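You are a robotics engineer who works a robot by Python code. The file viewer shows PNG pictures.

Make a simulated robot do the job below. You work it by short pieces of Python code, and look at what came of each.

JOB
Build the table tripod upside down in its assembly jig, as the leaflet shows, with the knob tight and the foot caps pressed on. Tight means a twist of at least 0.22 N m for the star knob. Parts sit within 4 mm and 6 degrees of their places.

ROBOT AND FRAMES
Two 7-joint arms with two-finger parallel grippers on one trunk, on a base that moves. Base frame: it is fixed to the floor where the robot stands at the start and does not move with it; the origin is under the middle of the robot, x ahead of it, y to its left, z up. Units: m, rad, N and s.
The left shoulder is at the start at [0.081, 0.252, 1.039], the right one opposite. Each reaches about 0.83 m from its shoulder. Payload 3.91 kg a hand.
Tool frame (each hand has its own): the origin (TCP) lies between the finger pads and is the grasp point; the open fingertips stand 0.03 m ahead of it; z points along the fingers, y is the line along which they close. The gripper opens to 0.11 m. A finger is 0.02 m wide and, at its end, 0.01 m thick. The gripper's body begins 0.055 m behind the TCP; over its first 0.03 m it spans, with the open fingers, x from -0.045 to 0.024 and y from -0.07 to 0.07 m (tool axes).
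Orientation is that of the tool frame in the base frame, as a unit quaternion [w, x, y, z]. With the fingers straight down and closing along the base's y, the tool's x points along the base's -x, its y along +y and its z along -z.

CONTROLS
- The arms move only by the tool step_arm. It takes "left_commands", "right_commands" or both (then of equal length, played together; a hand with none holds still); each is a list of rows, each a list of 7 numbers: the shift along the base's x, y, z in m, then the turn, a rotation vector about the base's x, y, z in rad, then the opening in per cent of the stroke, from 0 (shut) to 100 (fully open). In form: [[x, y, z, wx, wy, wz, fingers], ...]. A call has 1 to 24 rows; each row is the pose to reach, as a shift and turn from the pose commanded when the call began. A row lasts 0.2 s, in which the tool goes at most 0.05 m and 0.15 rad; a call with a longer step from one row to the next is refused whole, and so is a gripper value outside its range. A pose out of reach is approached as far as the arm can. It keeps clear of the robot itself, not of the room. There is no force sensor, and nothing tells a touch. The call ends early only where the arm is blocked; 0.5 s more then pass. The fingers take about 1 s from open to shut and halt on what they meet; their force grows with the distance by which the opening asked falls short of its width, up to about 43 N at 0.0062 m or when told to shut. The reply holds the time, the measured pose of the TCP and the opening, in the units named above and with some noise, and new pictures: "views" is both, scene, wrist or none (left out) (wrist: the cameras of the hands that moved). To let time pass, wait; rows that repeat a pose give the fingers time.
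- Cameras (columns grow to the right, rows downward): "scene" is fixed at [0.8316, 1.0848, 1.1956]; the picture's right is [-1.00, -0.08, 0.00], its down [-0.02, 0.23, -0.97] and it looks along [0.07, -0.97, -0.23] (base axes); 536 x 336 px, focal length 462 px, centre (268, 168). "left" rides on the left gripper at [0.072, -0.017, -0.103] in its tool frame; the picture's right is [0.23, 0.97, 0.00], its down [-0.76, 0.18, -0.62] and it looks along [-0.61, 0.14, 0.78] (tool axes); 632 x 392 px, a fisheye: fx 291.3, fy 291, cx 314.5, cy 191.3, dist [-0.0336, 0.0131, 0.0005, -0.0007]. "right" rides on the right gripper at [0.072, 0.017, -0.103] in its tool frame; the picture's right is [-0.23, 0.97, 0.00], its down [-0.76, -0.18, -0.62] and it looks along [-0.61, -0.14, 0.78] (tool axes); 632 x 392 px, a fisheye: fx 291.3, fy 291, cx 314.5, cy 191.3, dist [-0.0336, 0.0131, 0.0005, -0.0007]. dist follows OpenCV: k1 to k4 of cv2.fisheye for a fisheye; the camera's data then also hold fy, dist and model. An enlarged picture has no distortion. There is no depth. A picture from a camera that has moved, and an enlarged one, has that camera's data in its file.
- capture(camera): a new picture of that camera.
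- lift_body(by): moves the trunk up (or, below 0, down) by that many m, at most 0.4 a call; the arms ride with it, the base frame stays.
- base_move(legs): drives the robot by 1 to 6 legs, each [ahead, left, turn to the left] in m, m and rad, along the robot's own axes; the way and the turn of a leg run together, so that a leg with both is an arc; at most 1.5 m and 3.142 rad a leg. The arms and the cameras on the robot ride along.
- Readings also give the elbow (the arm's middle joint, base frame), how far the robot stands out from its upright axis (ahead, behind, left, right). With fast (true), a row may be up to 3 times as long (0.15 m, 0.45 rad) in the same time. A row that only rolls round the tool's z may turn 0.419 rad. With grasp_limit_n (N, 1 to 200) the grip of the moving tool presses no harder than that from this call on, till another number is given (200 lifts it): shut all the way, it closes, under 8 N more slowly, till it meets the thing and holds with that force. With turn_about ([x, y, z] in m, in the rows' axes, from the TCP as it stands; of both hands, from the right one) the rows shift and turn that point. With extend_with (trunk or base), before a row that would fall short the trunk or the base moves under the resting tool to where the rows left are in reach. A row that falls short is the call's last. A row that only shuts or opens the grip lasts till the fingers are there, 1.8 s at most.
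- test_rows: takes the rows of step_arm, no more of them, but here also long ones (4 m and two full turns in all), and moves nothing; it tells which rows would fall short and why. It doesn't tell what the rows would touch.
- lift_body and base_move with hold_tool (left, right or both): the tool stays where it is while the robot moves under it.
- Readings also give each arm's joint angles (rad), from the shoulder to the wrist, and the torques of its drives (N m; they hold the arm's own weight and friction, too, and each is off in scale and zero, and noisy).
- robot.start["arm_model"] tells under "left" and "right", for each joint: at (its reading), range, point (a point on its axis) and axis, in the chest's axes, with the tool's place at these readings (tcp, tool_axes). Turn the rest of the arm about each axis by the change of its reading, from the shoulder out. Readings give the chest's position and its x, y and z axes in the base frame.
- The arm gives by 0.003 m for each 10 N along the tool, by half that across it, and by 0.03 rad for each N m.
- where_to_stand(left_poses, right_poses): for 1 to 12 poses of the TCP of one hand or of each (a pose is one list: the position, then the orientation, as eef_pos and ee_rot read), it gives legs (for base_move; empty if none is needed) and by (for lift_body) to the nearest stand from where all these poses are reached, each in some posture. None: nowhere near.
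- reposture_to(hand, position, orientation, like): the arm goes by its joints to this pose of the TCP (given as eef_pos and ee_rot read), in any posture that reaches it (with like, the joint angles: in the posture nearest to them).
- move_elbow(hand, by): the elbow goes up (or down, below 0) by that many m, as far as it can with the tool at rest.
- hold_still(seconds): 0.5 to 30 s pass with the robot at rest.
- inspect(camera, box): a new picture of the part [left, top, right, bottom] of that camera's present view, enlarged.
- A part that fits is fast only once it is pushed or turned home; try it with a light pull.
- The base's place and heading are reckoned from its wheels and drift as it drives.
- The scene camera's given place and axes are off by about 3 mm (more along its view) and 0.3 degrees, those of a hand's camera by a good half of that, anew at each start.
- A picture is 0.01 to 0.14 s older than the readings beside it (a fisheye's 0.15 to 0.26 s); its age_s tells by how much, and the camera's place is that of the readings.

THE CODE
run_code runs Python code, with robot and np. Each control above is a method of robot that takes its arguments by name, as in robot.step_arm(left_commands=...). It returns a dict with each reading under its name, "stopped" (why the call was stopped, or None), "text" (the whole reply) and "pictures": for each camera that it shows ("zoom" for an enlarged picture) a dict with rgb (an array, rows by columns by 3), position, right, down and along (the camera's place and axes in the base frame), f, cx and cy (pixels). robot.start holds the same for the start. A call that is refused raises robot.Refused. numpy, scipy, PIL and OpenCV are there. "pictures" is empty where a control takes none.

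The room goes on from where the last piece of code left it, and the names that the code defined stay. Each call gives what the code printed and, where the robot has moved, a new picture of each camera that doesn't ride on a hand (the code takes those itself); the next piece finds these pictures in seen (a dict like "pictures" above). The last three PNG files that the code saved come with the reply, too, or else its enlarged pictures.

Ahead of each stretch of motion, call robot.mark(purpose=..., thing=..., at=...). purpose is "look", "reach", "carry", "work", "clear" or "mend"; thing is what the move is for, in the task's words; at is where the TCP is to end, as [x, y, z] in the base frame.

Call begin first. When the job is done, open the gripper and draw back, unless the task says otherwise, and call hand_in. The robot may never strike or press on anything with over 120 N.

Request:
begin()

```text
The code runs in /workdir/runs/start0.
time_s: 0.0
left_eef_pos: [0.5535, 0.2817, 1.0341]
left_ee_rot: [0.0, -0.001, 1.0, 0.001]
left_gripper_width: 0.1099
left_joint angles: [2.321, 0.752, -1.25, 1.503, 1.672, -2.011, 0.794]
left_joint torques: [19.45, 2.18, 6.25, 1.05, -0.13, -0.16, 0.11]
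left_elbow: [0.3378, 0.4558, 1.0914]
right_eef_pos: [0.4019, -0.1603, 0.9945]
right_ee_rot: [-0.001, -0.001, 1.0, 0.0]
right_gripper_width: 0.1102
right_joint angles: [2.133, 0.648, -1.047, 2.124, -1.304, 2.011, -1.611]
right_joint torques: [12.65, -0.28, 5.17, -0.33, -0.01, -0.08, -0.03]
right_elbow: [0.3614, -0.4317, 1.0466]
trunk travel left (down, up): [-0.3, 0.214]
robot x, y, heading: [-0.0011, -0.0038, -0.001]
stands out: [0.607, 0.316, 0.535, 0.507]
chest position: [0.0645, -0.0001, 1.0491]
chest axes: [[0.8328, 0.0, -0.5536], [0.0, 1.0, 0.0], [0.5536, 0.0, 0.8328]]
at 0 s; pictures: scene
```

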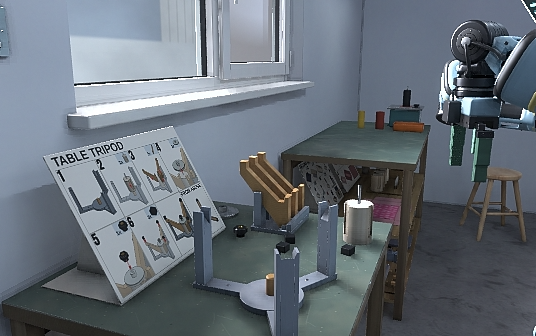

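```python
from PIL import Image
import os
def save(p,name):
    Image.fromarray(np.asarray(p['rgb']).astype(np.uint8)).save(name)
print(robot.start.keys())
z=robot.inspect(camera='scene',box=[40,120,220,310]); save(z['pictures']['zoom'],'leaf.png')
print({k:v for k,v in z['pictures']['zoom'].items() if k!='rgb'}, z['pictures']['zoom']['rgb'].shape)
l=robot.capture(camera='left'); save(l['pictures']['left'],'l.png')
r=robot.capture(camera='right'); save(r['pictures']['right'],'r.png')
print(l['text'])
print({k:v for k,v in l['pictures']['left'].items() if k!='rgb'})
print(robot.start['arm_model'])
```

```text
dict_keys(['stopped', 'text', 'time_s', 'left_eef_pos', 'left_ee_rot', 'left_gripper_width', 'left_joint angles', 'left_joint torques', 'left_elbow', 'right_eef_pos', 'right_ee_rot', 'right_gripper_width', 'right_joint angles', 'right_joint torques', 'right_elbow', 'trunk travel left (down, up)', 'robot x, y, heading', 'stands out', 'chest position', 'chest axes', 'pictures', 'arm_model'])
{'position': array([0.8316, 1.0848, 1.1956]), 'right': array([-0.9971, -0.0762,  0.    ]), 'down': array([-0.0175,  0.2291, -0.9732]), 'along': array([ 0.0741, -0.9704, -0.2298]), 'f': 816.3, 'cx': 473.9, 'cy': 84.9, 'age_s': 0.031} (336, 536, 3)
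taken
{'position': array([0.4808, 0.2656, 1.138 ]), 'right': array([-2.294e-01,  9.733e-01, -6.000e-04]), 'down': array([0.7611, 0.1798, 0.6231]), 'along': array([ 0.6066,  0.1425, -0.7822]), 'f': 291.3, 'cx': 314.5, 'cy': 191.3, 'fy': 291.0, 'dist': array([-0.0336,  0.0131,  0.0005, -0.0007]), 'model': 'fisheye', 'age_s': 0.195}
{'left': {'at': [2.32146, 0.75154, -1.24896, 1.50273, 1.67185, -2.0101, 0.79482], 'range': [[-1.15192, 2.96706], [-0.40143, 2.56563], [-2.56563, 2.56563], [0.03491, 2.51327], [-2.86234, 2.86234], [-2.00713, 2.00713], [-3.00197, 3.00197]], 'point': [[0.02, 0.182, 0.0], [0.02, 0.252, 0.0], [0.0733, 0.3202, 0.0498], [0.2055, 0.4584, 0.186], [0.2499, 0.4169, 0.2689], [0.3112, 0.2821, 0.4163], [0.3416, 0.2821, 0.3705]], 'axis': [[0.0, -1.0, 0.0], [-0.6821, 0.0, 0.7312], [-0.5343, -0.6828, -0.4984], [0.805, -0.2311, -0.5464], [-0.2936, 0.645, -0.7055], [-0.5941, -0.7013, -0.394], [-0.5529, 0.0003, 0.8332]], 'slides': [False, False, False, False, False, False, False], 'tcp': [0.4163, 0.2821, 0.258], 'tool_axes': [[-0.8332, -0.0013, -0.5529], [-0.0009, 1.0, -0.001], [0.5529, -0.0003, -0.8332]]}, 'right': {'at': [2.13314, 0.64734, -1.04667, 2.12372, -1.30324, 2.00992, -1.61076], 'range': [[-1.15192, 2.96706], [-0.40143, 2.56563], [-2.56563, 2.56563], [0.03491, 2.51327], [-2.86234, 2.86234], [-2.00713, 2.00713], [-3.00197, 3.00197]], 'point': [[0.02, -0.182, 0.0], [0.02, -0.252, 0.0], [0.0874, -0.3122, 0.0425], [0.2498, -0.432, 0.1626], [0.2496, -0.3476, 0.2213], [0.2067, -0.1587, 0.2994], [0.2371, -0.1587, 0.2536]], 'axis': [[0.0, -1.0, 0.0], [0.5331, 0.0, -0.846], [0.6748, -0.6031, 0.4253], [-0.7169, -0.3992, 0.5715], [-0.2055, 0.9044, 0.3739], [-0.832, 0.0397, -0.5534], [0.5538, 0.0, -0.8326]], 'slides': [False, False, False, False, False, False, False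], 'tcp': [0.3119, -0.1587, 0.1412], 'tool_axes': [[-0.8326, -0.0002, -0.5538], [-0.0001, 1.0, -0.0001], [0.5538, 0.0, -0.8326]]}}
at 0 s; pictures: leaf.png, l.png, r.png
```

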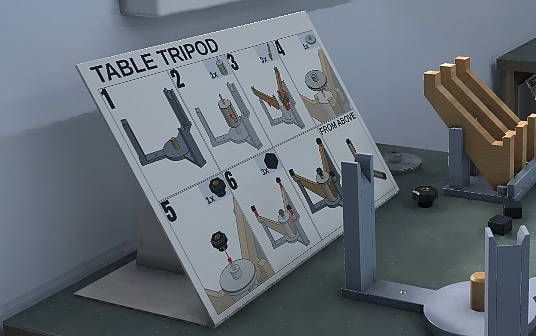

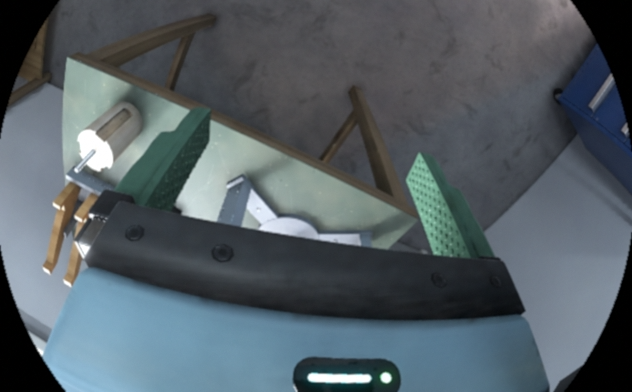

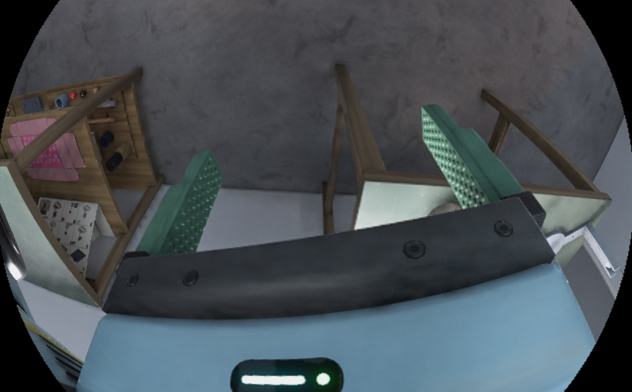

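```python
def zoom(cam,box,name,scale=2):
    z=robot.inspect(camera=cam,box=box)['pictures']['zoom']
    im=Image.fromarray(np.asarray(z['rgb']).astype(np.uint8))
    if scale!=1: im=im.resize((im.width*scale,im.height*scale),Image.LANCZOS)
    im.save(name); return z
zoom('scene',[50,150,150,230],'a.png')
zoom('scene',[120,135,210,205],'b.png')
zoom('scene',[85,205,175,300],'c.png')
```

```text
at 0 s; pictures: a.png, b.png, c.png
```

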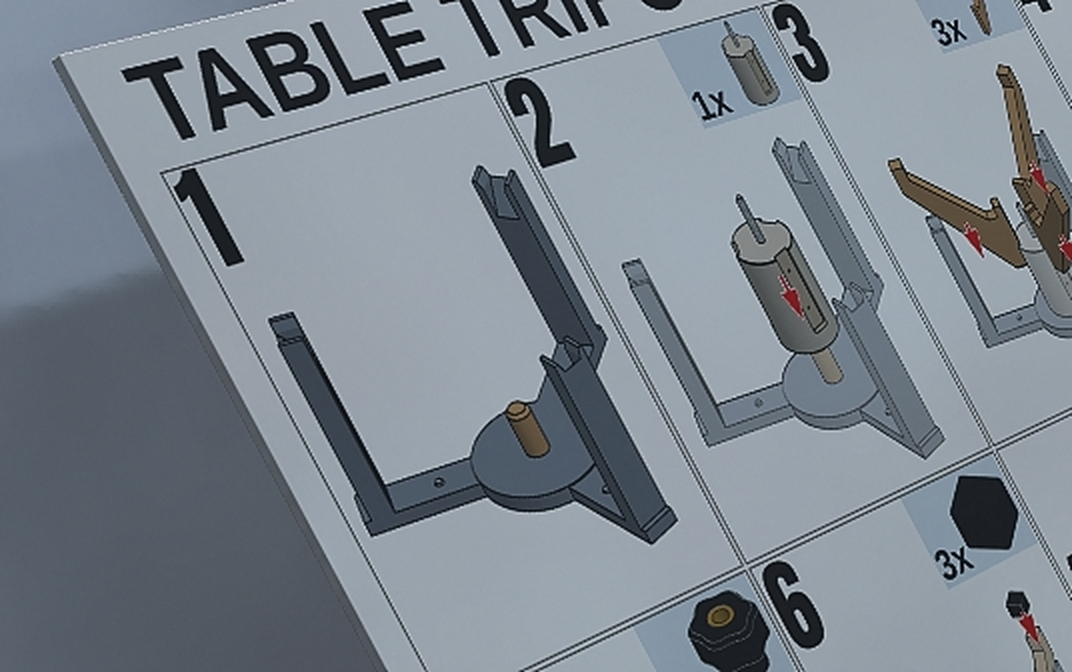

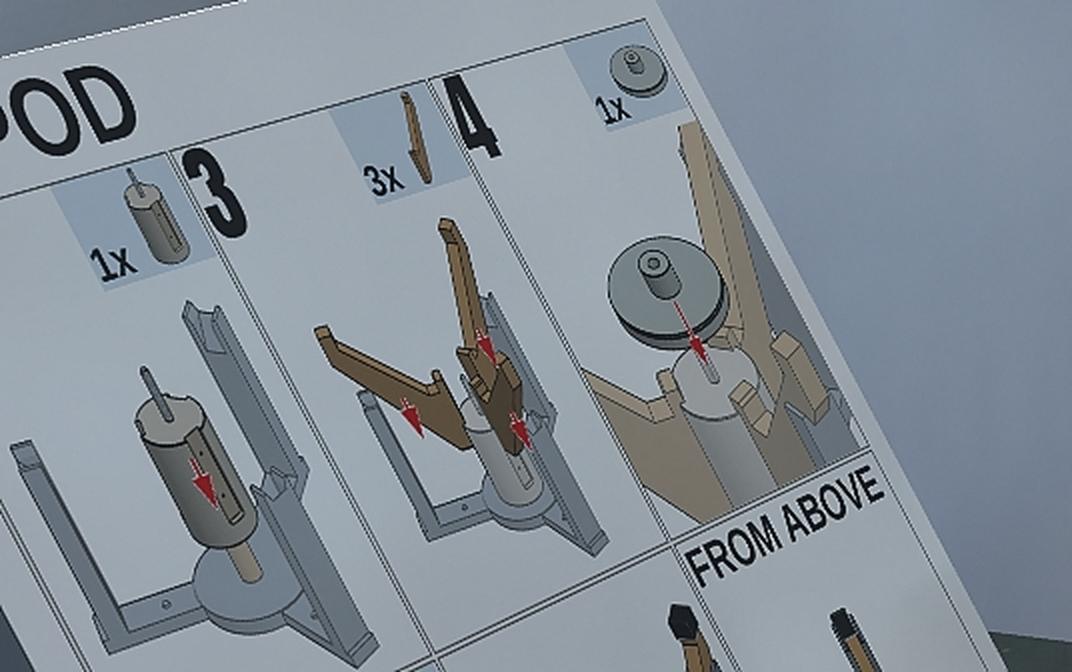

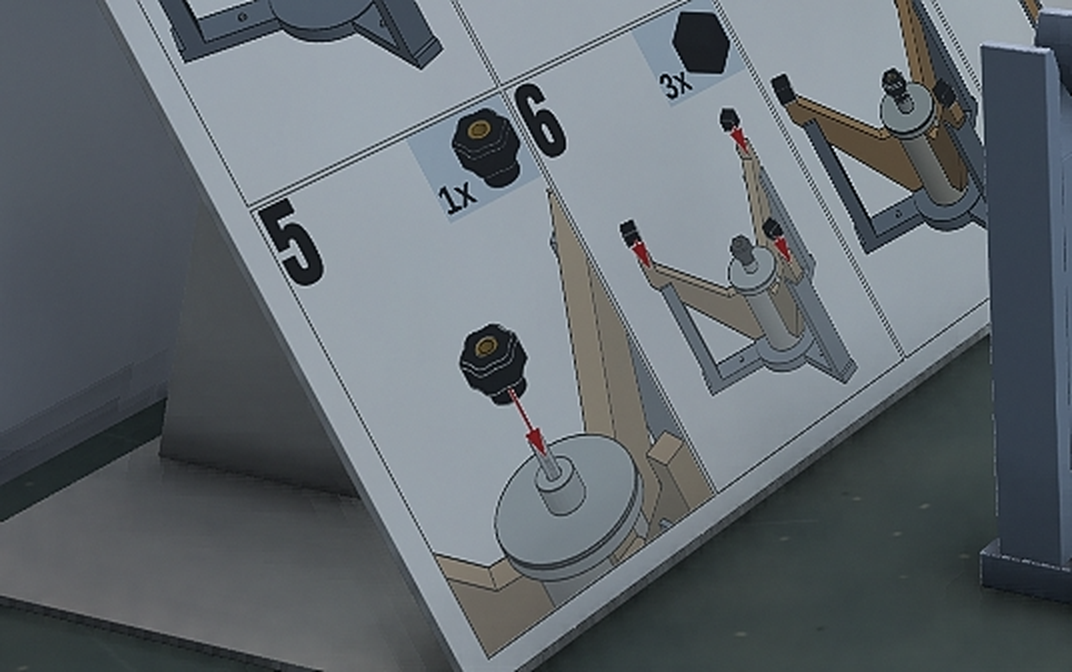

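```python
zoom('scene',[140,185,230,255],'a.png')
zoom('scene',[215,140,345,250],'b.png')
zoom('scene',[185,190,375,336],'c.png')
```

```text
at 0 s; pictures: a.png, b.png, c.png
```

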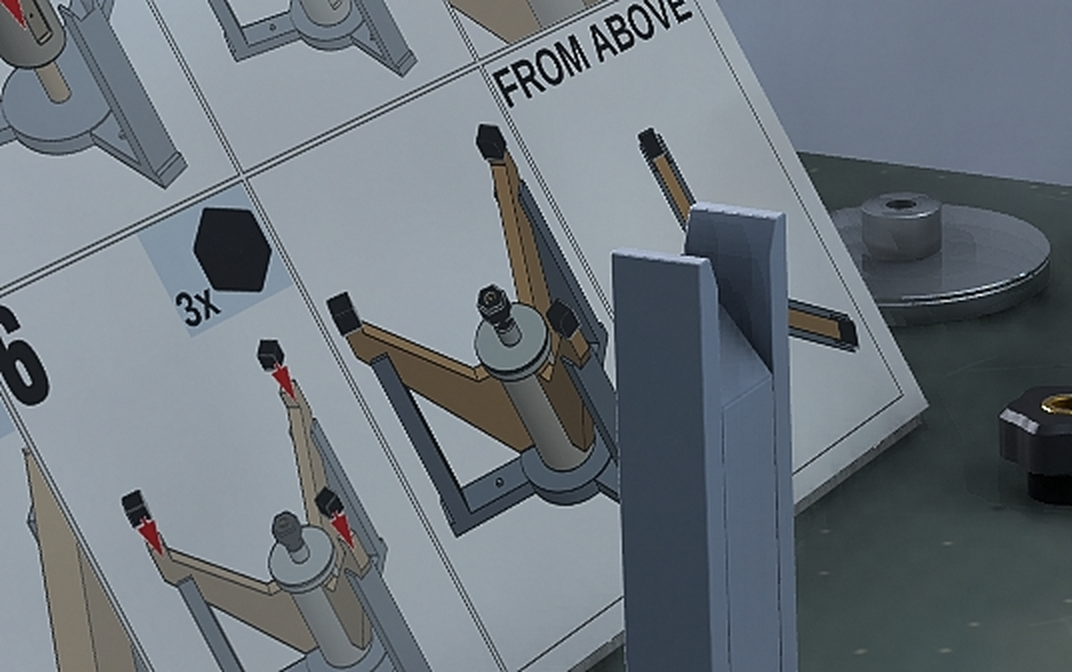

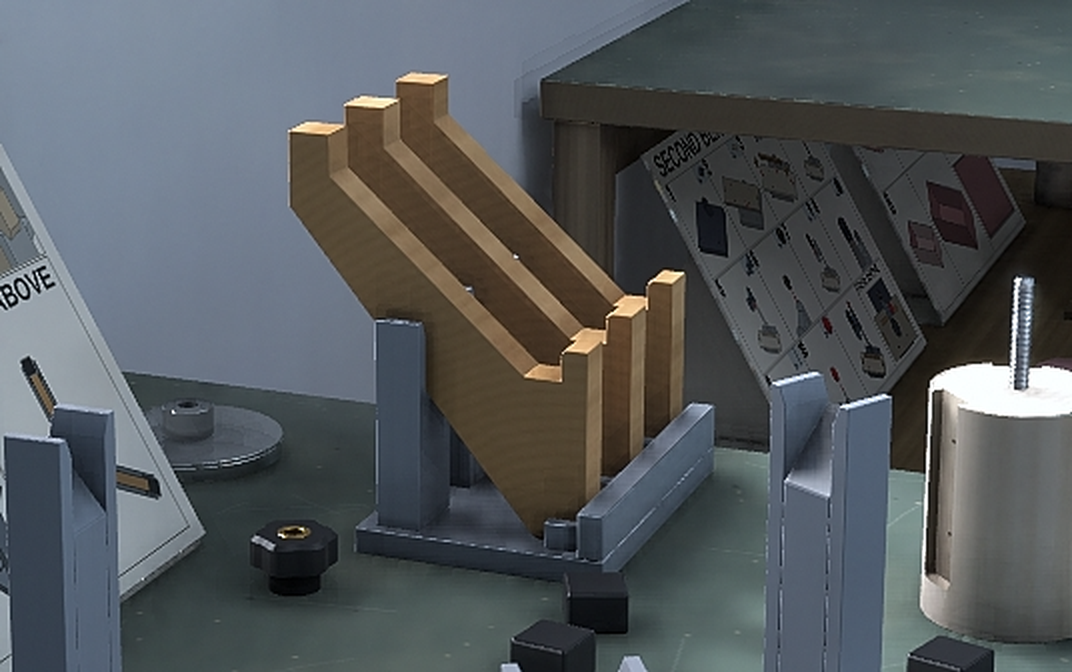

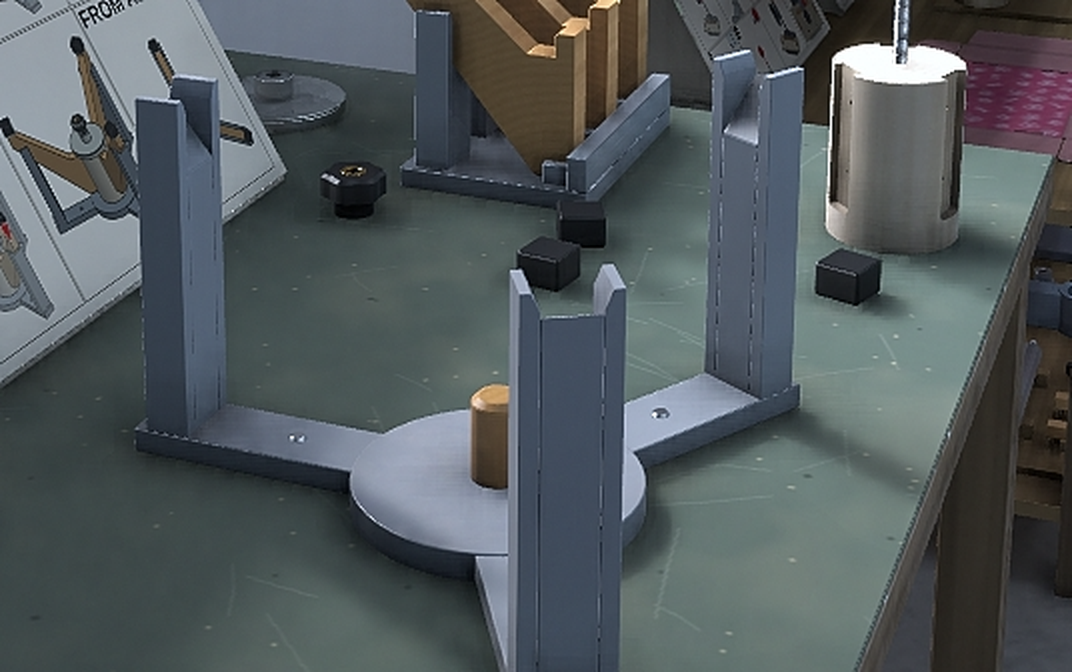

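```python
import cv2
from PIL import ImageDraw
def ray(p,u,v):
    if p.get('model')=='fisheye':
        K=np.array([[p['f'],0,p['cx']],[0,p['fy'],p['cy']],[0,0,1]])
        xd=(u-p['cx'])/p['f']; yd=(v-p['cy'])/p['fy']; rd=np.hypot(xd,yd); k=p['dist']; th=rd
        for i in range(20):
            th=rd/(1+k[0]*th**2+k[1]*th**4+k[2]*th**6+k[3]*th**8)
        s=np.sin(th)/max(rd,1e-9)
        d=np.array(p['right'])*xd*s+np.array(p['down'])*yd*s+np.array(p['along'])*np.cos(th)
    else:
        d=np.array(p['right'])*(u-p['cx'])/p['f']+np.array(p['down'])*(v-p['cy'])/p.get('fy',p['f'])+np.array(p['along'])
    return np.array(p['position'],float),d/np.linalg.norm(d)
def proj(p,X):
    X=np.asarray(X,float); d=X-np.array(p['position'])
    x=d@np.array(p['right']); y=d@np.array(p['down']); z=d@np.array(p['along'])
    if p.get('model')=='fisheye':
        r=np.hypot(x,y); th=np.arctan2(r,z); k=p['dist']
        td=th*(1+k[0]*th**2+k[1]*th**4+k[2]*th**6+k[3]*th**8)
        return np.stack([p['cx']+p['f']*td*x/np.maximum(r,1e-9),p['cy']+p['fy']*td*y/np.maximum(r,1e-9)],-1)
    return np.stack([p['cx']+p['f']*x/z,p['cy']+p.get('fy',p['f'])*y/z],-1)
def onz(p,u,v,z):
    o,d=ray(p,u,v); return o+d*(z-o[2])/d[2]
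def tri(*obs):
    A=np.zeros((3,3));b=np.zeros(3); R=[]
    for p,u,v in obs:
        o,d=ray(p,u,v); M=np.eye(3)-np.outer(d,d); A+=M; b+=M@o; R.append((o,M))
    X=np.linalg.solve(A,b)
    return X,[round(float(np.linalg.norm(M@(X-o))),4) for o,M in R]
def up(p,s):
    q=dict(p); im=Image.fromarray(np.asarray(p['rgb']).astype(np.uint8))
    q['rgb']=np.array(im.resize((im.width*s,im.height*s),Image.BICUBIC))
    q['f']=p['f']*s; q['cx']=(p['cx']+0.5)*s-0.5; q['cy']=(p['cy']+0.5)*s-0.5
    if 'fy' in p: q['fy']=p['fy']*s
    return q
def Z(cam,box,name,s=2,gain=1.0):
    z=up(robot.inspect(camera=cam,box=[int(b) for b in box])['pictures']['zoom'],s)
    a=(255*(z['rgb']/255.)**(1/gain)).astype(np.uint8)
    Image.fromarray(a).save(name); return z
np.set_printoptions(precision=4,suppress=True)
sHub=Z('scene',[315,193,405,249],'a.png')
lHub=Z('left',[50,85,170,205],'b.png')
lJig=Z('left',[200,150,400,270],'c.png')
for q in (sHub,lHub,lJig): print({k:v for k,v in q.items() if k!='rgb'})
```

```text
{'position': array([0.8316, 1.0848, 1.1956]), 'right': array([-0.9971, -0.0762,  0.    ]), 'down': array([-0.0175,  0.2291, -0.9732]), 'along': array([ 0.0741, -0.9704, -0.2298]), 'f': 5497.8, 'cx': -559.3, 'cy': -294.7, 'age_s': 0.031}
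{'position': array([0.4808, 0.2656, 1.138 ]), 'right': array([-0.2294,  0.9733, -0.0006]), 'down': array([0.7611, 0.1798, 0.6231]), 'along': array([ 0.6066,  0.1425, -0.7822]), 'f': 1410.0, 'cx': 2034.9, 'cy': 992.9, 'age_s': 0.195}
{'position': array([0.4808, 0.2656, 1.138 ]), 'right': array([-0.2294,  0.9733, -0.0006]), 'down': array([0.7611, 0.1798, 0.6231]), 'along': array([ 0.6066,  0.1425, -0.7822]), 'f': 1704.6, 'cx': 732.1, 'cy': 509.7, 'age_s': 0.195}
at 0 s; pictures: a.png, b.png, c.png
```

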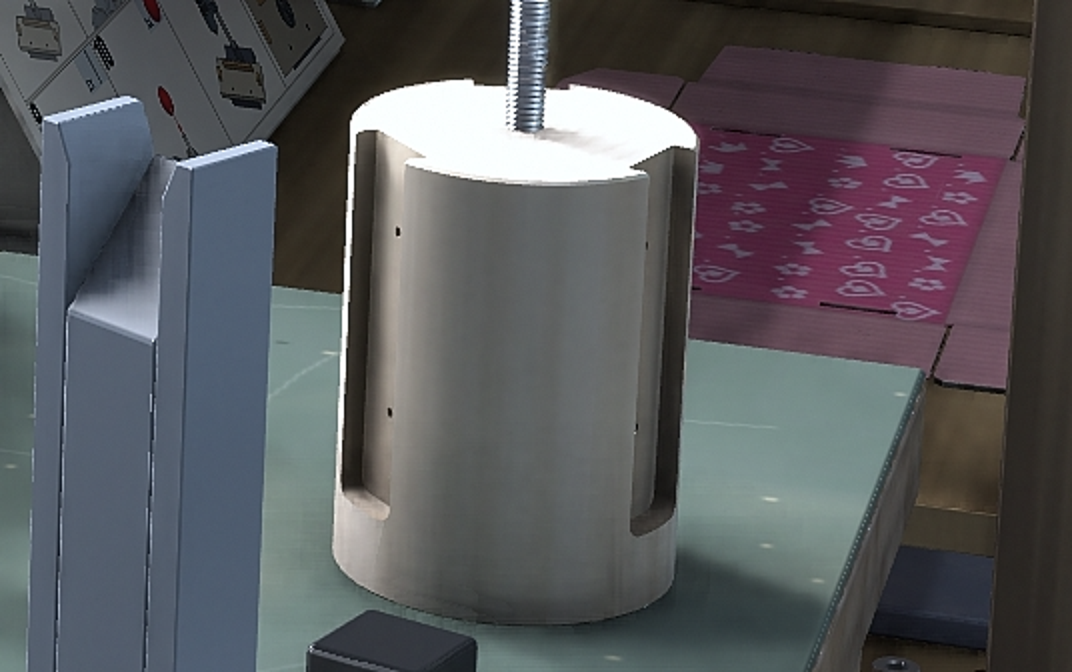

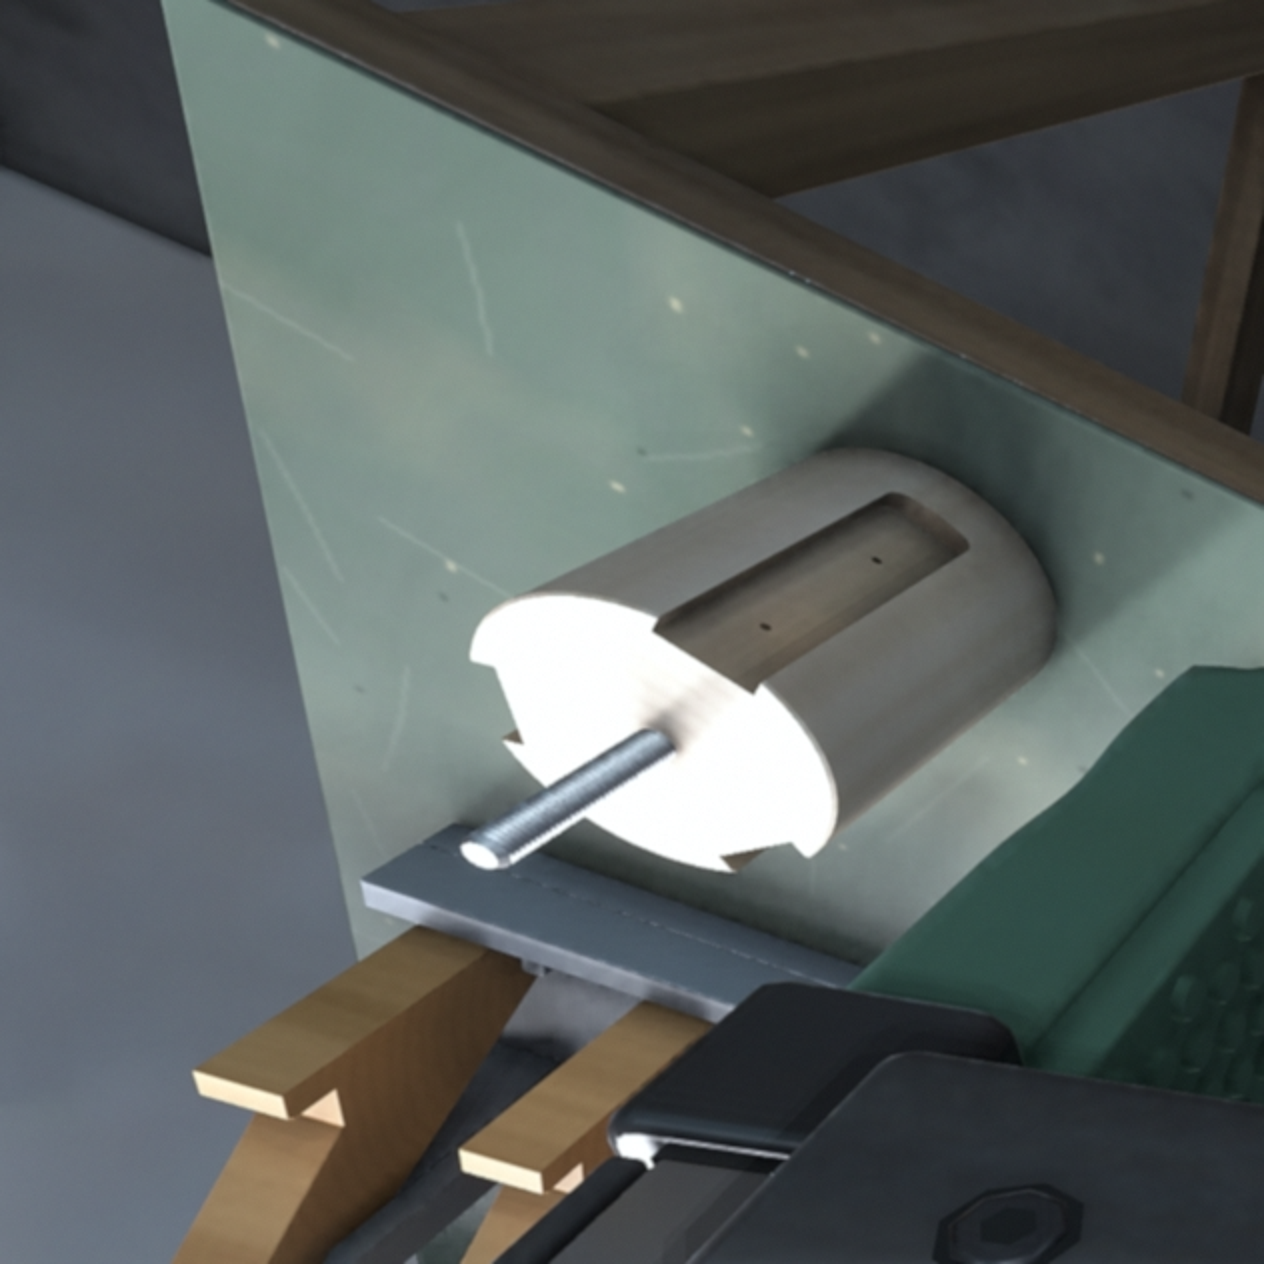

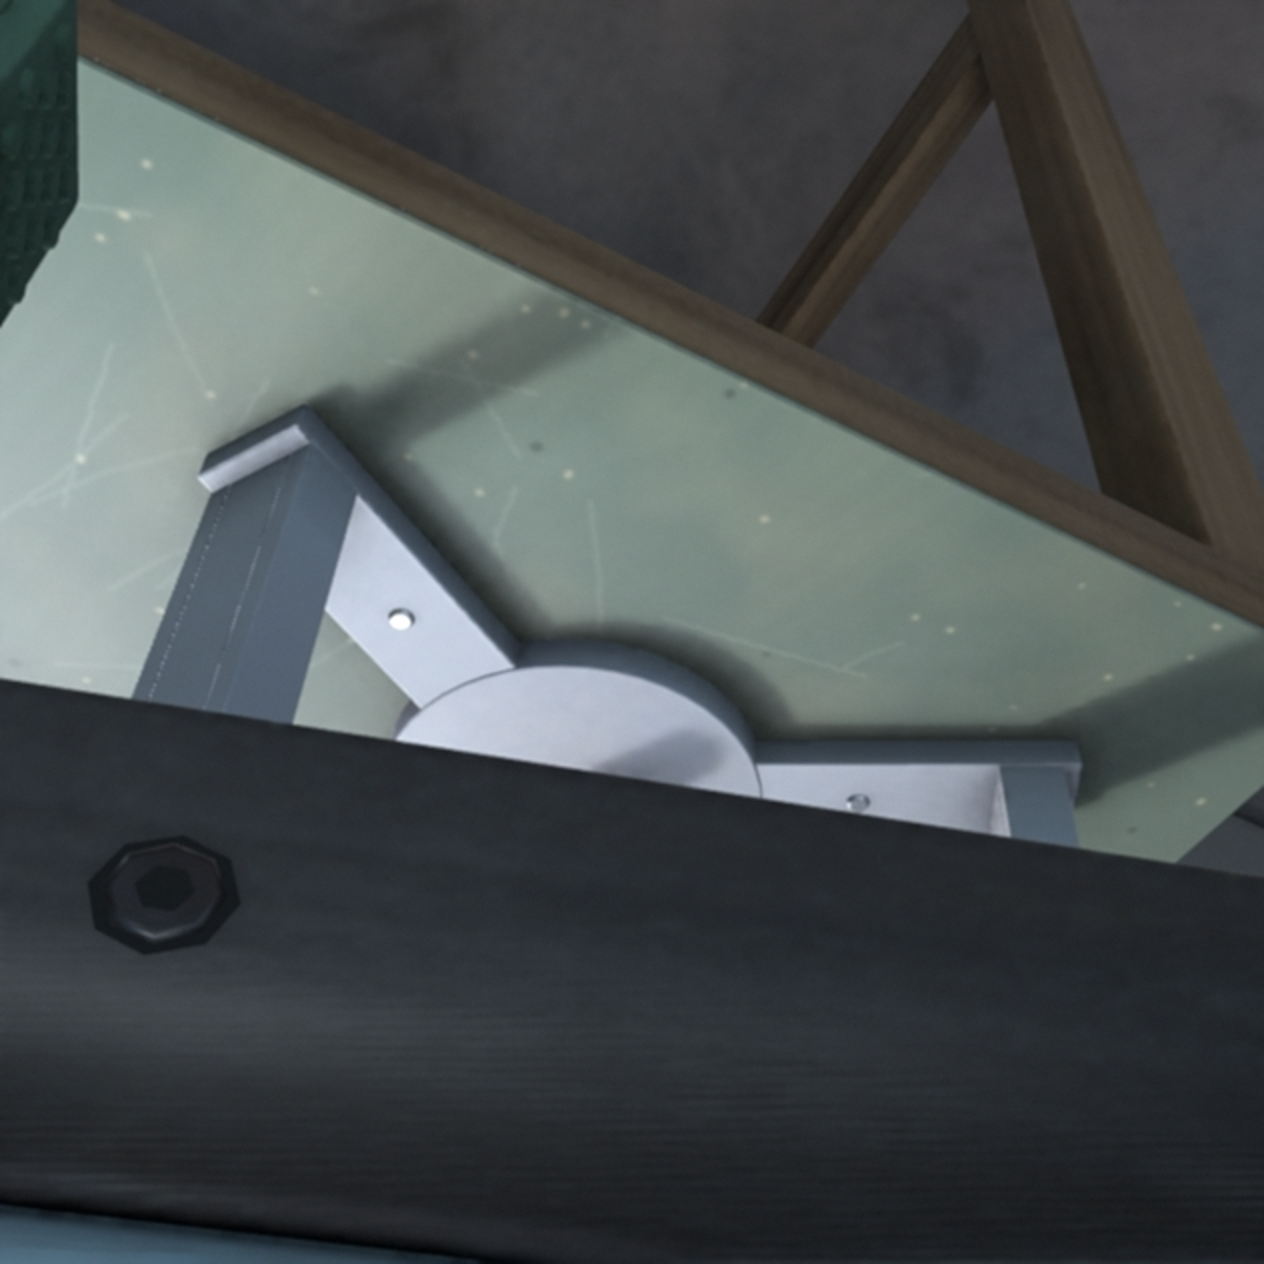

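```python
sJ1=Z('scene',[255,255,345,311],'a.png')
sJ2=Z('scene',[185,265,275,321],'b.png')
rT=Z('right',[400,150,600,300],'c.png')
for q in (sJ1,sJ2,rT): print({k:v for k,v in q.items() if k!='rgb'})
print(tri((sHub,525,125),(lHub,660,742)))
print(tri((sHub,398,231),(lHub,766,627)), tri((sHub,647,244),(lHub,766,627)),tri((sHub,636,428),(lHub,877,560)))
print(tri((sHub,770,498),(lHub,803,352)),tri((sHub,766,546),(lHub,803,352)))
```

```text
{'position': array([0.8316, 1.0848, 1.1956]), 'right': array([-0.9971, -0.0762,  0.    ]), 'down': array([-0.0175,  0.2291, -0.9732]), 'along': array([ 0.0741, -0.9704, -0.2298]), 'f': 5497.8, 'cx': 155.3, 'cy': -1033.3, 'age_s': 0.031}
{'position': array([0.8316, 1.0848, 1.1956]), 'right': array([-0.9971, -0.0762,  0.    ]), 'down': array([-0.0175,  0.2291, -0.9732]), 'along': array([ 0.0741, -0.9704, -0.2298]), 'f': 5497.8, 'cx': 989.1, 'cy': -1152.3, 'age_s': 0.031}
{'position': array([ 0.3285, -0.1425,  1.0977]), 'right': array([ 0.2274,  0.9738, -0.    ]), 'down': array([ 0.762 , -0.1779,  0.6227]), 'along': array([ 0.6064, -0.1416, -0.7825]), 'f': 895.6, 'cx': -272.9, 'cy': 441.7, 'age_s': 0.175}
(array([0.6951, 0.0059, 0.8588]), [0.0026, 0.0026])
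(array([ 0.7063, -0.0126,  0.8162]), [0.014, 0.014]) (array([0.6723, 0.0215, 0.8396]), [0.003, 0.003]) (array([0.6726, 0.0208, 0.8001]), [0.003, 0.003])
(array([ 0.6385, -0.0044,  0.7738]), [0.0, 0.0]) (array([ 0.6401, -0.0099,  0.7632]), [0.003, 0.003])
at 0 s; pictures: a.png, b.png, c.png
```

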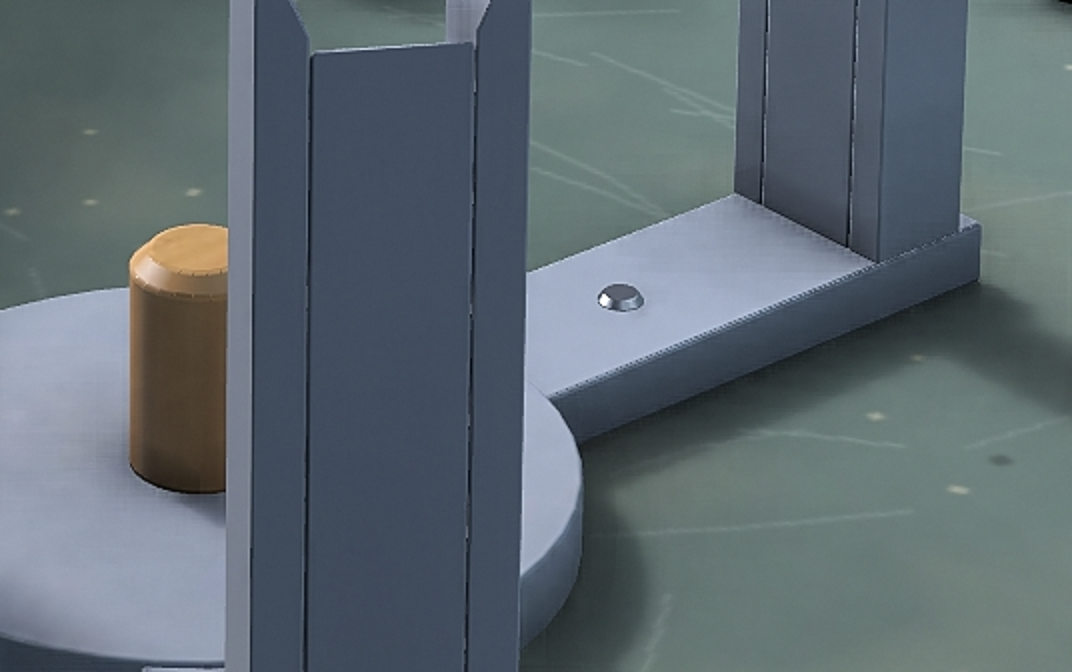

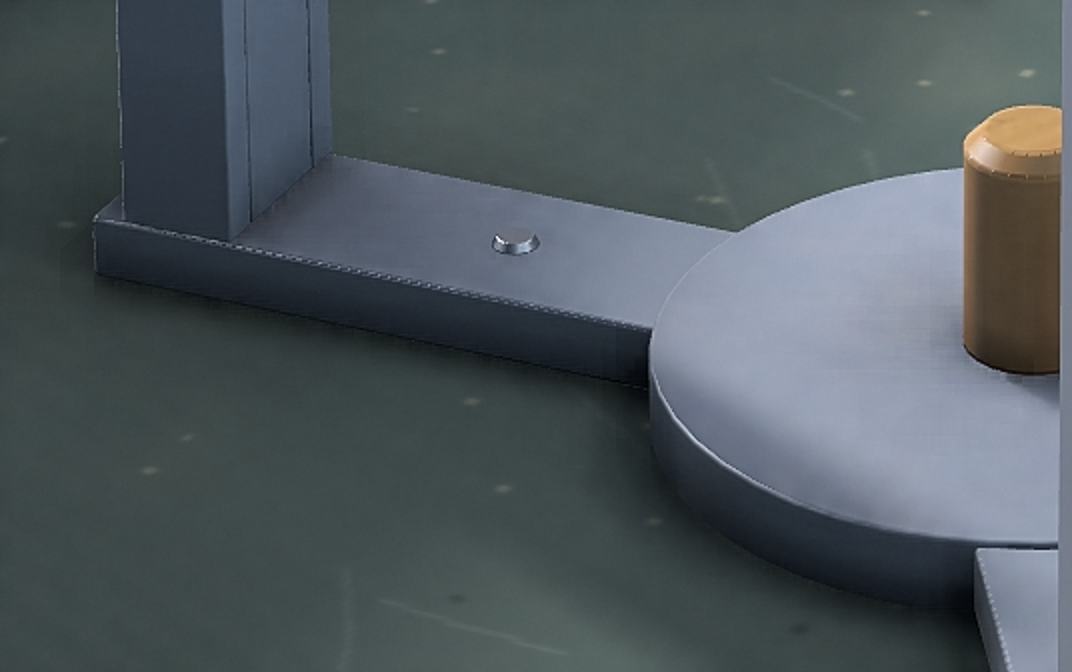

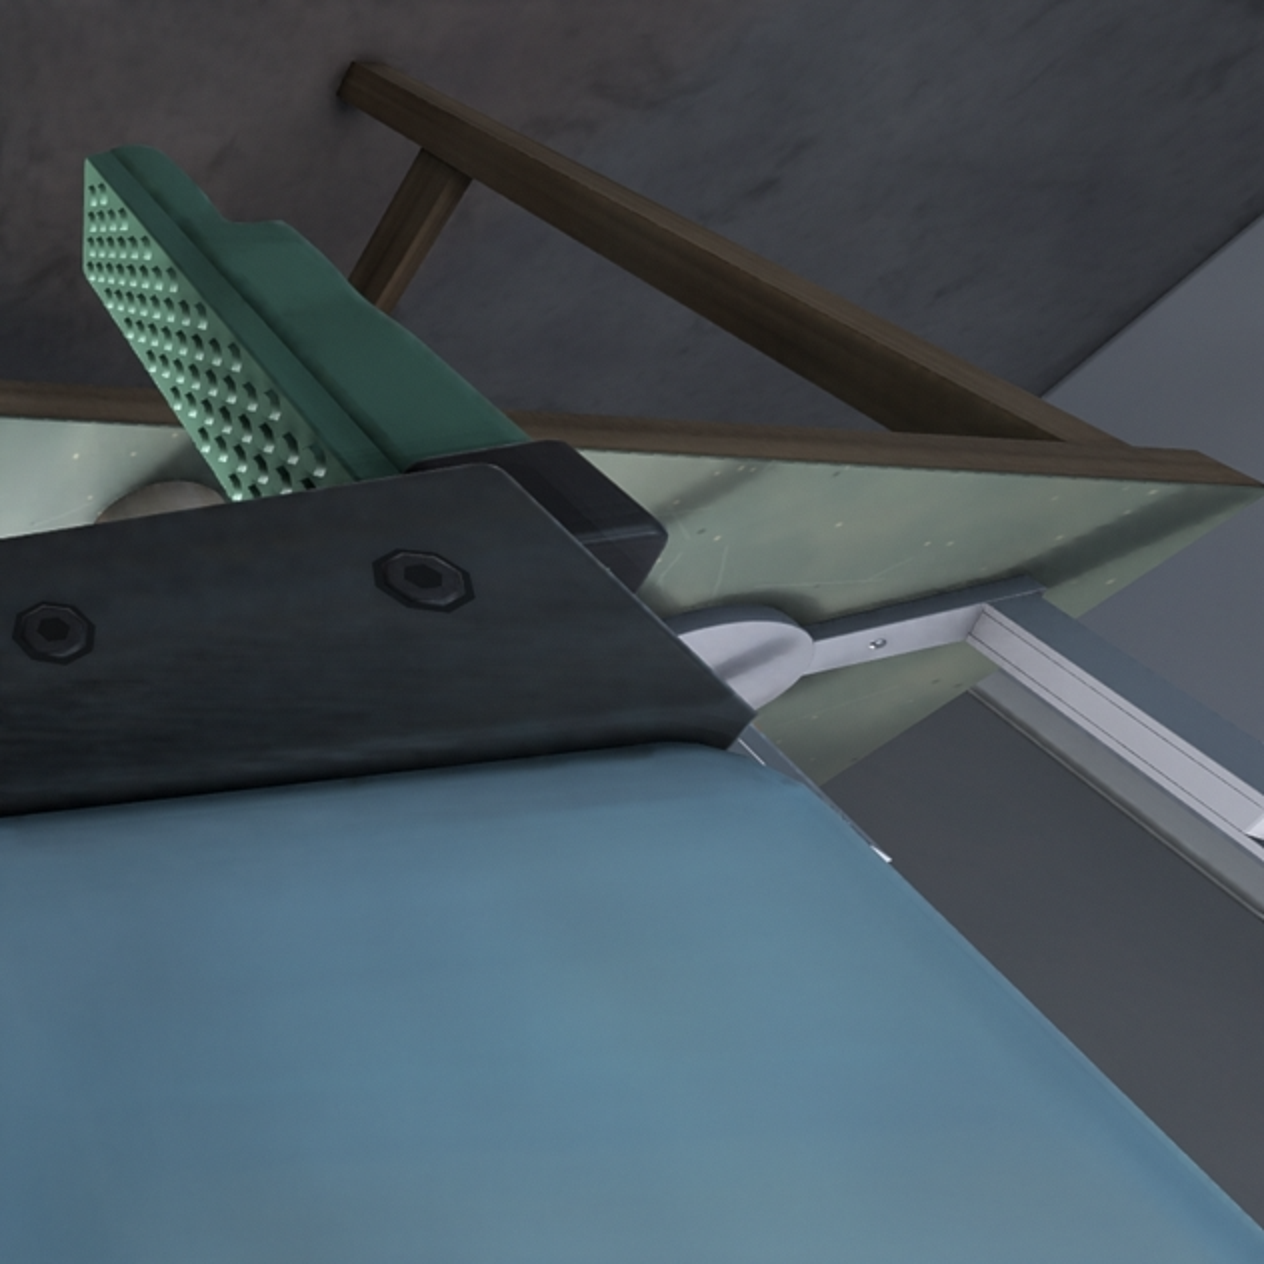

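```python
for a,b in [((957,489),(569,474)),((1001,460),(536,446)),((876,416),(480,492)),((917,358),(409,457)),((621,291),(400,620)),((980,225),(300,425)),((980,281),(306,406))]:
    print(tri((sJ1,*a),(lJig,*b)))
print('L-R')
for a,b in [((765,519),(838,524)),((915,617),(928,543)),((950,630),(944,543)),((858,802),(877,643)),((536,446),(701,531)),((569,474),(715,538)),((1079,744),(1031,575))]:
    print(tri((lJig,*a),(rT,*b)))
for a,b in [((770,498),(675,303)),((766,546),(803,352)),((818,580),(875,338)),((766,546),(746,431)),((611,657),(1099,557))]:
    print(tri((sHub,*a),(lHub,*b)))
```

```text
(array([0.767 , 0.2877, 0.7636]), [0.0019, 0.0019])
(array([0.7595, 0.2774, 0.7635]), [0.0021, 0.0021])
(array([0.7786, 0.2648, 0.7637]), [0.0021, 0.0021])
(array([0.7709, 0.2442, 0.7637]), [0.0022, 0.0022])
(array([0.8198, 0.249 , 0.7763]), [0.002, 0.002])
(array([0.7589, 0.2159, 0.7741]), [0.0021, 0.0021])
(array([0.759 , 0.2159, 0.7643]), [0.0028, 0.0028])
L-R
(array([0.7732, 0.3441, 0.7617]), [0.0005, 0.0005])
(array([0.7986, 0.3961, 0.7626]), [0.0004, 0.0004])
(array([0.8041, 0.4089, 0.7597]), [0.0001, 0.0001])
(array([0.87  , 0.3983, 0.7727]), [0.0002, 0.0002])
(array([0.7624, 0.2769, 0.762 ]), [0.0005, 0.0005])
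(array([0.7708, 0.2873, 0.7611]), [0.0003, 0.0003])
(array([0.8368, 0.4615, 0.7644]), [0.0003, 0.0003])
(array([ 0.635 , -0.0368,  0.7634]), [0.0029, 0.0029])
(array([ 0.6401, -0.0099,  0.7632]), [0.003, 0.003])
(array([0.6324, 0.0084, 0.7633]), [0.003, 0.003])
(array([ 0.6484, -0.0125,  0.7717]), [0.015, 0.015])
(array([0.6796, 0.0523, 0.7632]), [0.0025, 0.0025])
at 0 s; pictures: none, as the robot has not moved
```

```python
TZ=0.762
sA=Z('scene',[185,190,375,336],'c.png')
sB=Z('scene',[215,140,345,250],'b.png')
print('table corners',onz(lHub,160,-20,TZ),onz(sHub,922,370,TZ),onz(lJig,80,58,TZ),onz(lJig,1264,628,TZ),onz(rT,1264,487,TZ),onz(rT,822,781,TZ),onz(lHub,360,960,TZ), onz(lHub,215,0,TZ))
print('peg base',onz(sJ1,192,470,TZ+0.012+0.002))
for n,(u,v),h in [('cap1',(548,247),0.02),('cap2',(581,208),0.02),('cap3',(848,259),0.02),('knob',(353,171),0.025),('disc',(274,75),0.025),('postA base',(185,420),0.01),('postB base',(760,385),0.01),('rack corner',(590,207),0),('rack c2',(401,187),0)]:
    print(n,onz(sA,u,v,TZ+h))
s0=robot.start['pictures']['scene']
for n,(u,v) in [('leaflet bl',(122,305)),('leaflet br',(226,229)),('tbl',(3,303)),('tbl',(225,203))]: print(n,onz(s0,u,v,TZ))
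```

```text
table corners [ 0.5924 -0.1263  0.762 ] [ 0.5862 -0.1172  0.762 ] [0.6764 0.1554 0.762 ] [0.7798 0.4989 0.762 ] [0.7912 0.5372 0.762 ] [1.049  0.4603 0.762 ] [ 0.8877 -0.2152  0.762 ] [ 0.5938 -0.1166  0.762 ]
peg base [0.8846 0.3163 0.776 ]
cap1 [0.8741 0.0905 0.782 ]
cap2 [0.8592 0.0367 0.782 ]
cap3 [0.7258 0.0945 0.782 ]
knob [0.9839 0.0046 0.787 ]
disc [ 1.0554 -0.1583  0.787 ]
postA base [1.0205 0.2675 0.772 ]
postB base [0.7748 0.2156 0.772 ]
rack corner [ 0.8556 -0.0159  0.762 ]
rack c2 [ 0.9628 -0.0382  0.762 ]
leaflet bl [1.1529 0.3505 0.762 ]
leaflet br [ 1.0282 -0.0442  0.762 ]
tbl [1.3722 0.3602 0.762 ]
tbl [ 1.0682 -0.2662  0.762 ]
at 0 s; pictures: c.png, b.png
```

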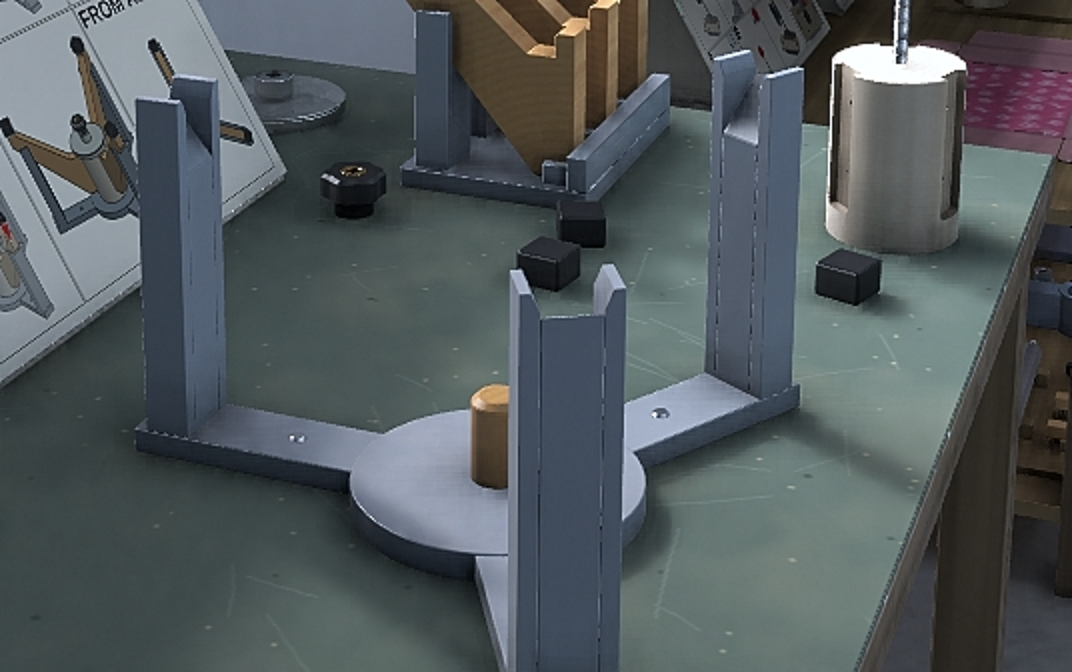

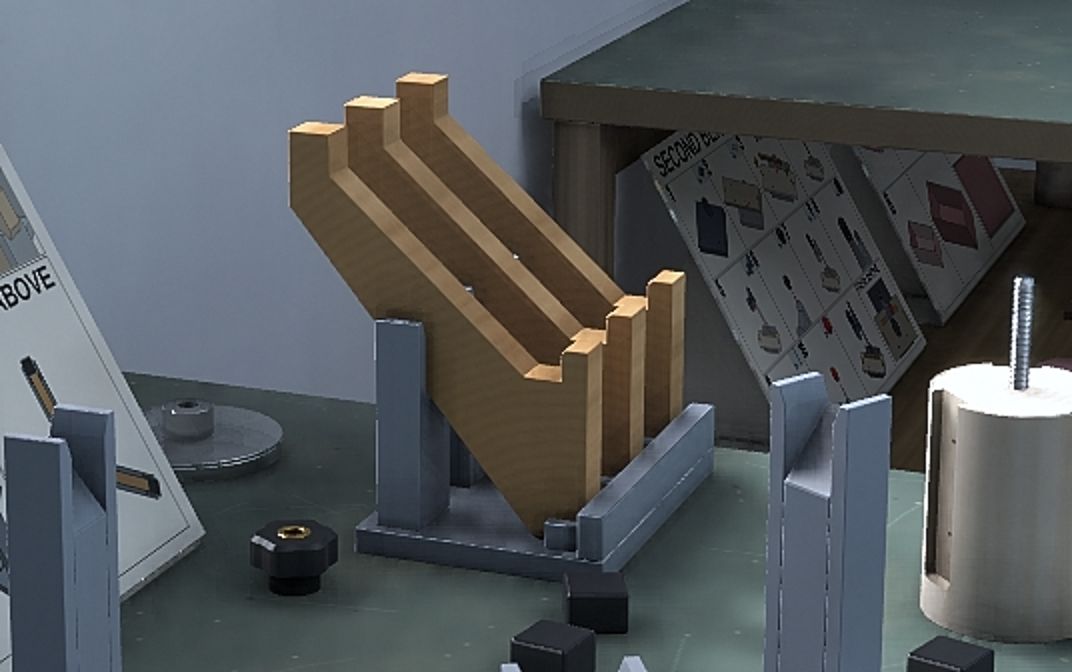

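```python
from scipy.spatial.transform import Rotation as Rot
TA=np.radians(-16.8)
U=np.array([np.cos(TA),np.sin(TA),0]);V=np.array([-np.sin(TA),np.cos(TA),0]);EZ=np.array([0,0,1.])
def W(u,v,z): return U*u+V*v+EZ*z
def T(X): X=np.asarray(X); return np.stack([X@U,X@V,X[...,2]],-1)
def Rdown(yaw,tilt=0):
    # yaw: heading of camera's look direction (-tool x); tilt>0: fingers lean towards heading
    return (Rot.from_euler('z',yaw)*Rot.from_euler('y',-tilt)*Rot.from_quat([0,1,0,0]))
def q_of(R): x,y,z,w=R.as_quat(); return [w,x,y,z]
def R_of(q): return Rot.from_quat([q[1],q[2],q[3],q[0]])
def pose(p,R): return [float(a) for a in list(p)+q_of(R)]
def onplane(p,u,v,n,c):
    o,d=ray(p,u,v); return o+d*(c-o@n)/(d@n)
sL1=Z('scene',[232,145,322,201],'a.png'); sL2=Z('scene',[240,183,330,239],'b.png')
for nm,ps in [('disc',[pose(W(1.055,0.154,0.80),Rdown(TA))]),('far',[pose(W(1.15,0.4,0.80),Rdown(TA))]),
  ('all',[pose(W(1.055,0.154,0.80),Rdown(TA)),pose(W(0.756,0.558,1.05),Rdown(TA)),pose(W(0.663,0.207,0.85),Rdown(TA)),pose(W(0.68,0.69,0.98),Rdown(TA))]),
  ('nodisc',[pose(W(0.94,0.289,0.80),Rdown(TA)),pose(W(0.756,0.558,1.05),Rdown(TA)),pose(W(0.663,0.207,0.85),Rdown(TA)),pose(W(0.68,0.69,0.98),Rdown(TA))])]:
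    try:
        r=robot.where_to_stand(right_poses=ps); print(nm,r['text'])
    except Exception as e: print(nm,e)
```

```text
disc legs: [[0.525, 0.225, 0.0]]
by: 0.0
far legs: [[0.525, 0.225, 0.0], [0.0, 0.0, 0.524]]
by: 0.0
all legs: [[0.45, 0.225, 0.0], [0.0, 0.0, 1.047]]
by: -0.2
nodisc legs: [[0.45, 0.45, 0.0]]
by: -0.1
at 0 s; pictures: scene, a.png, b.png
```

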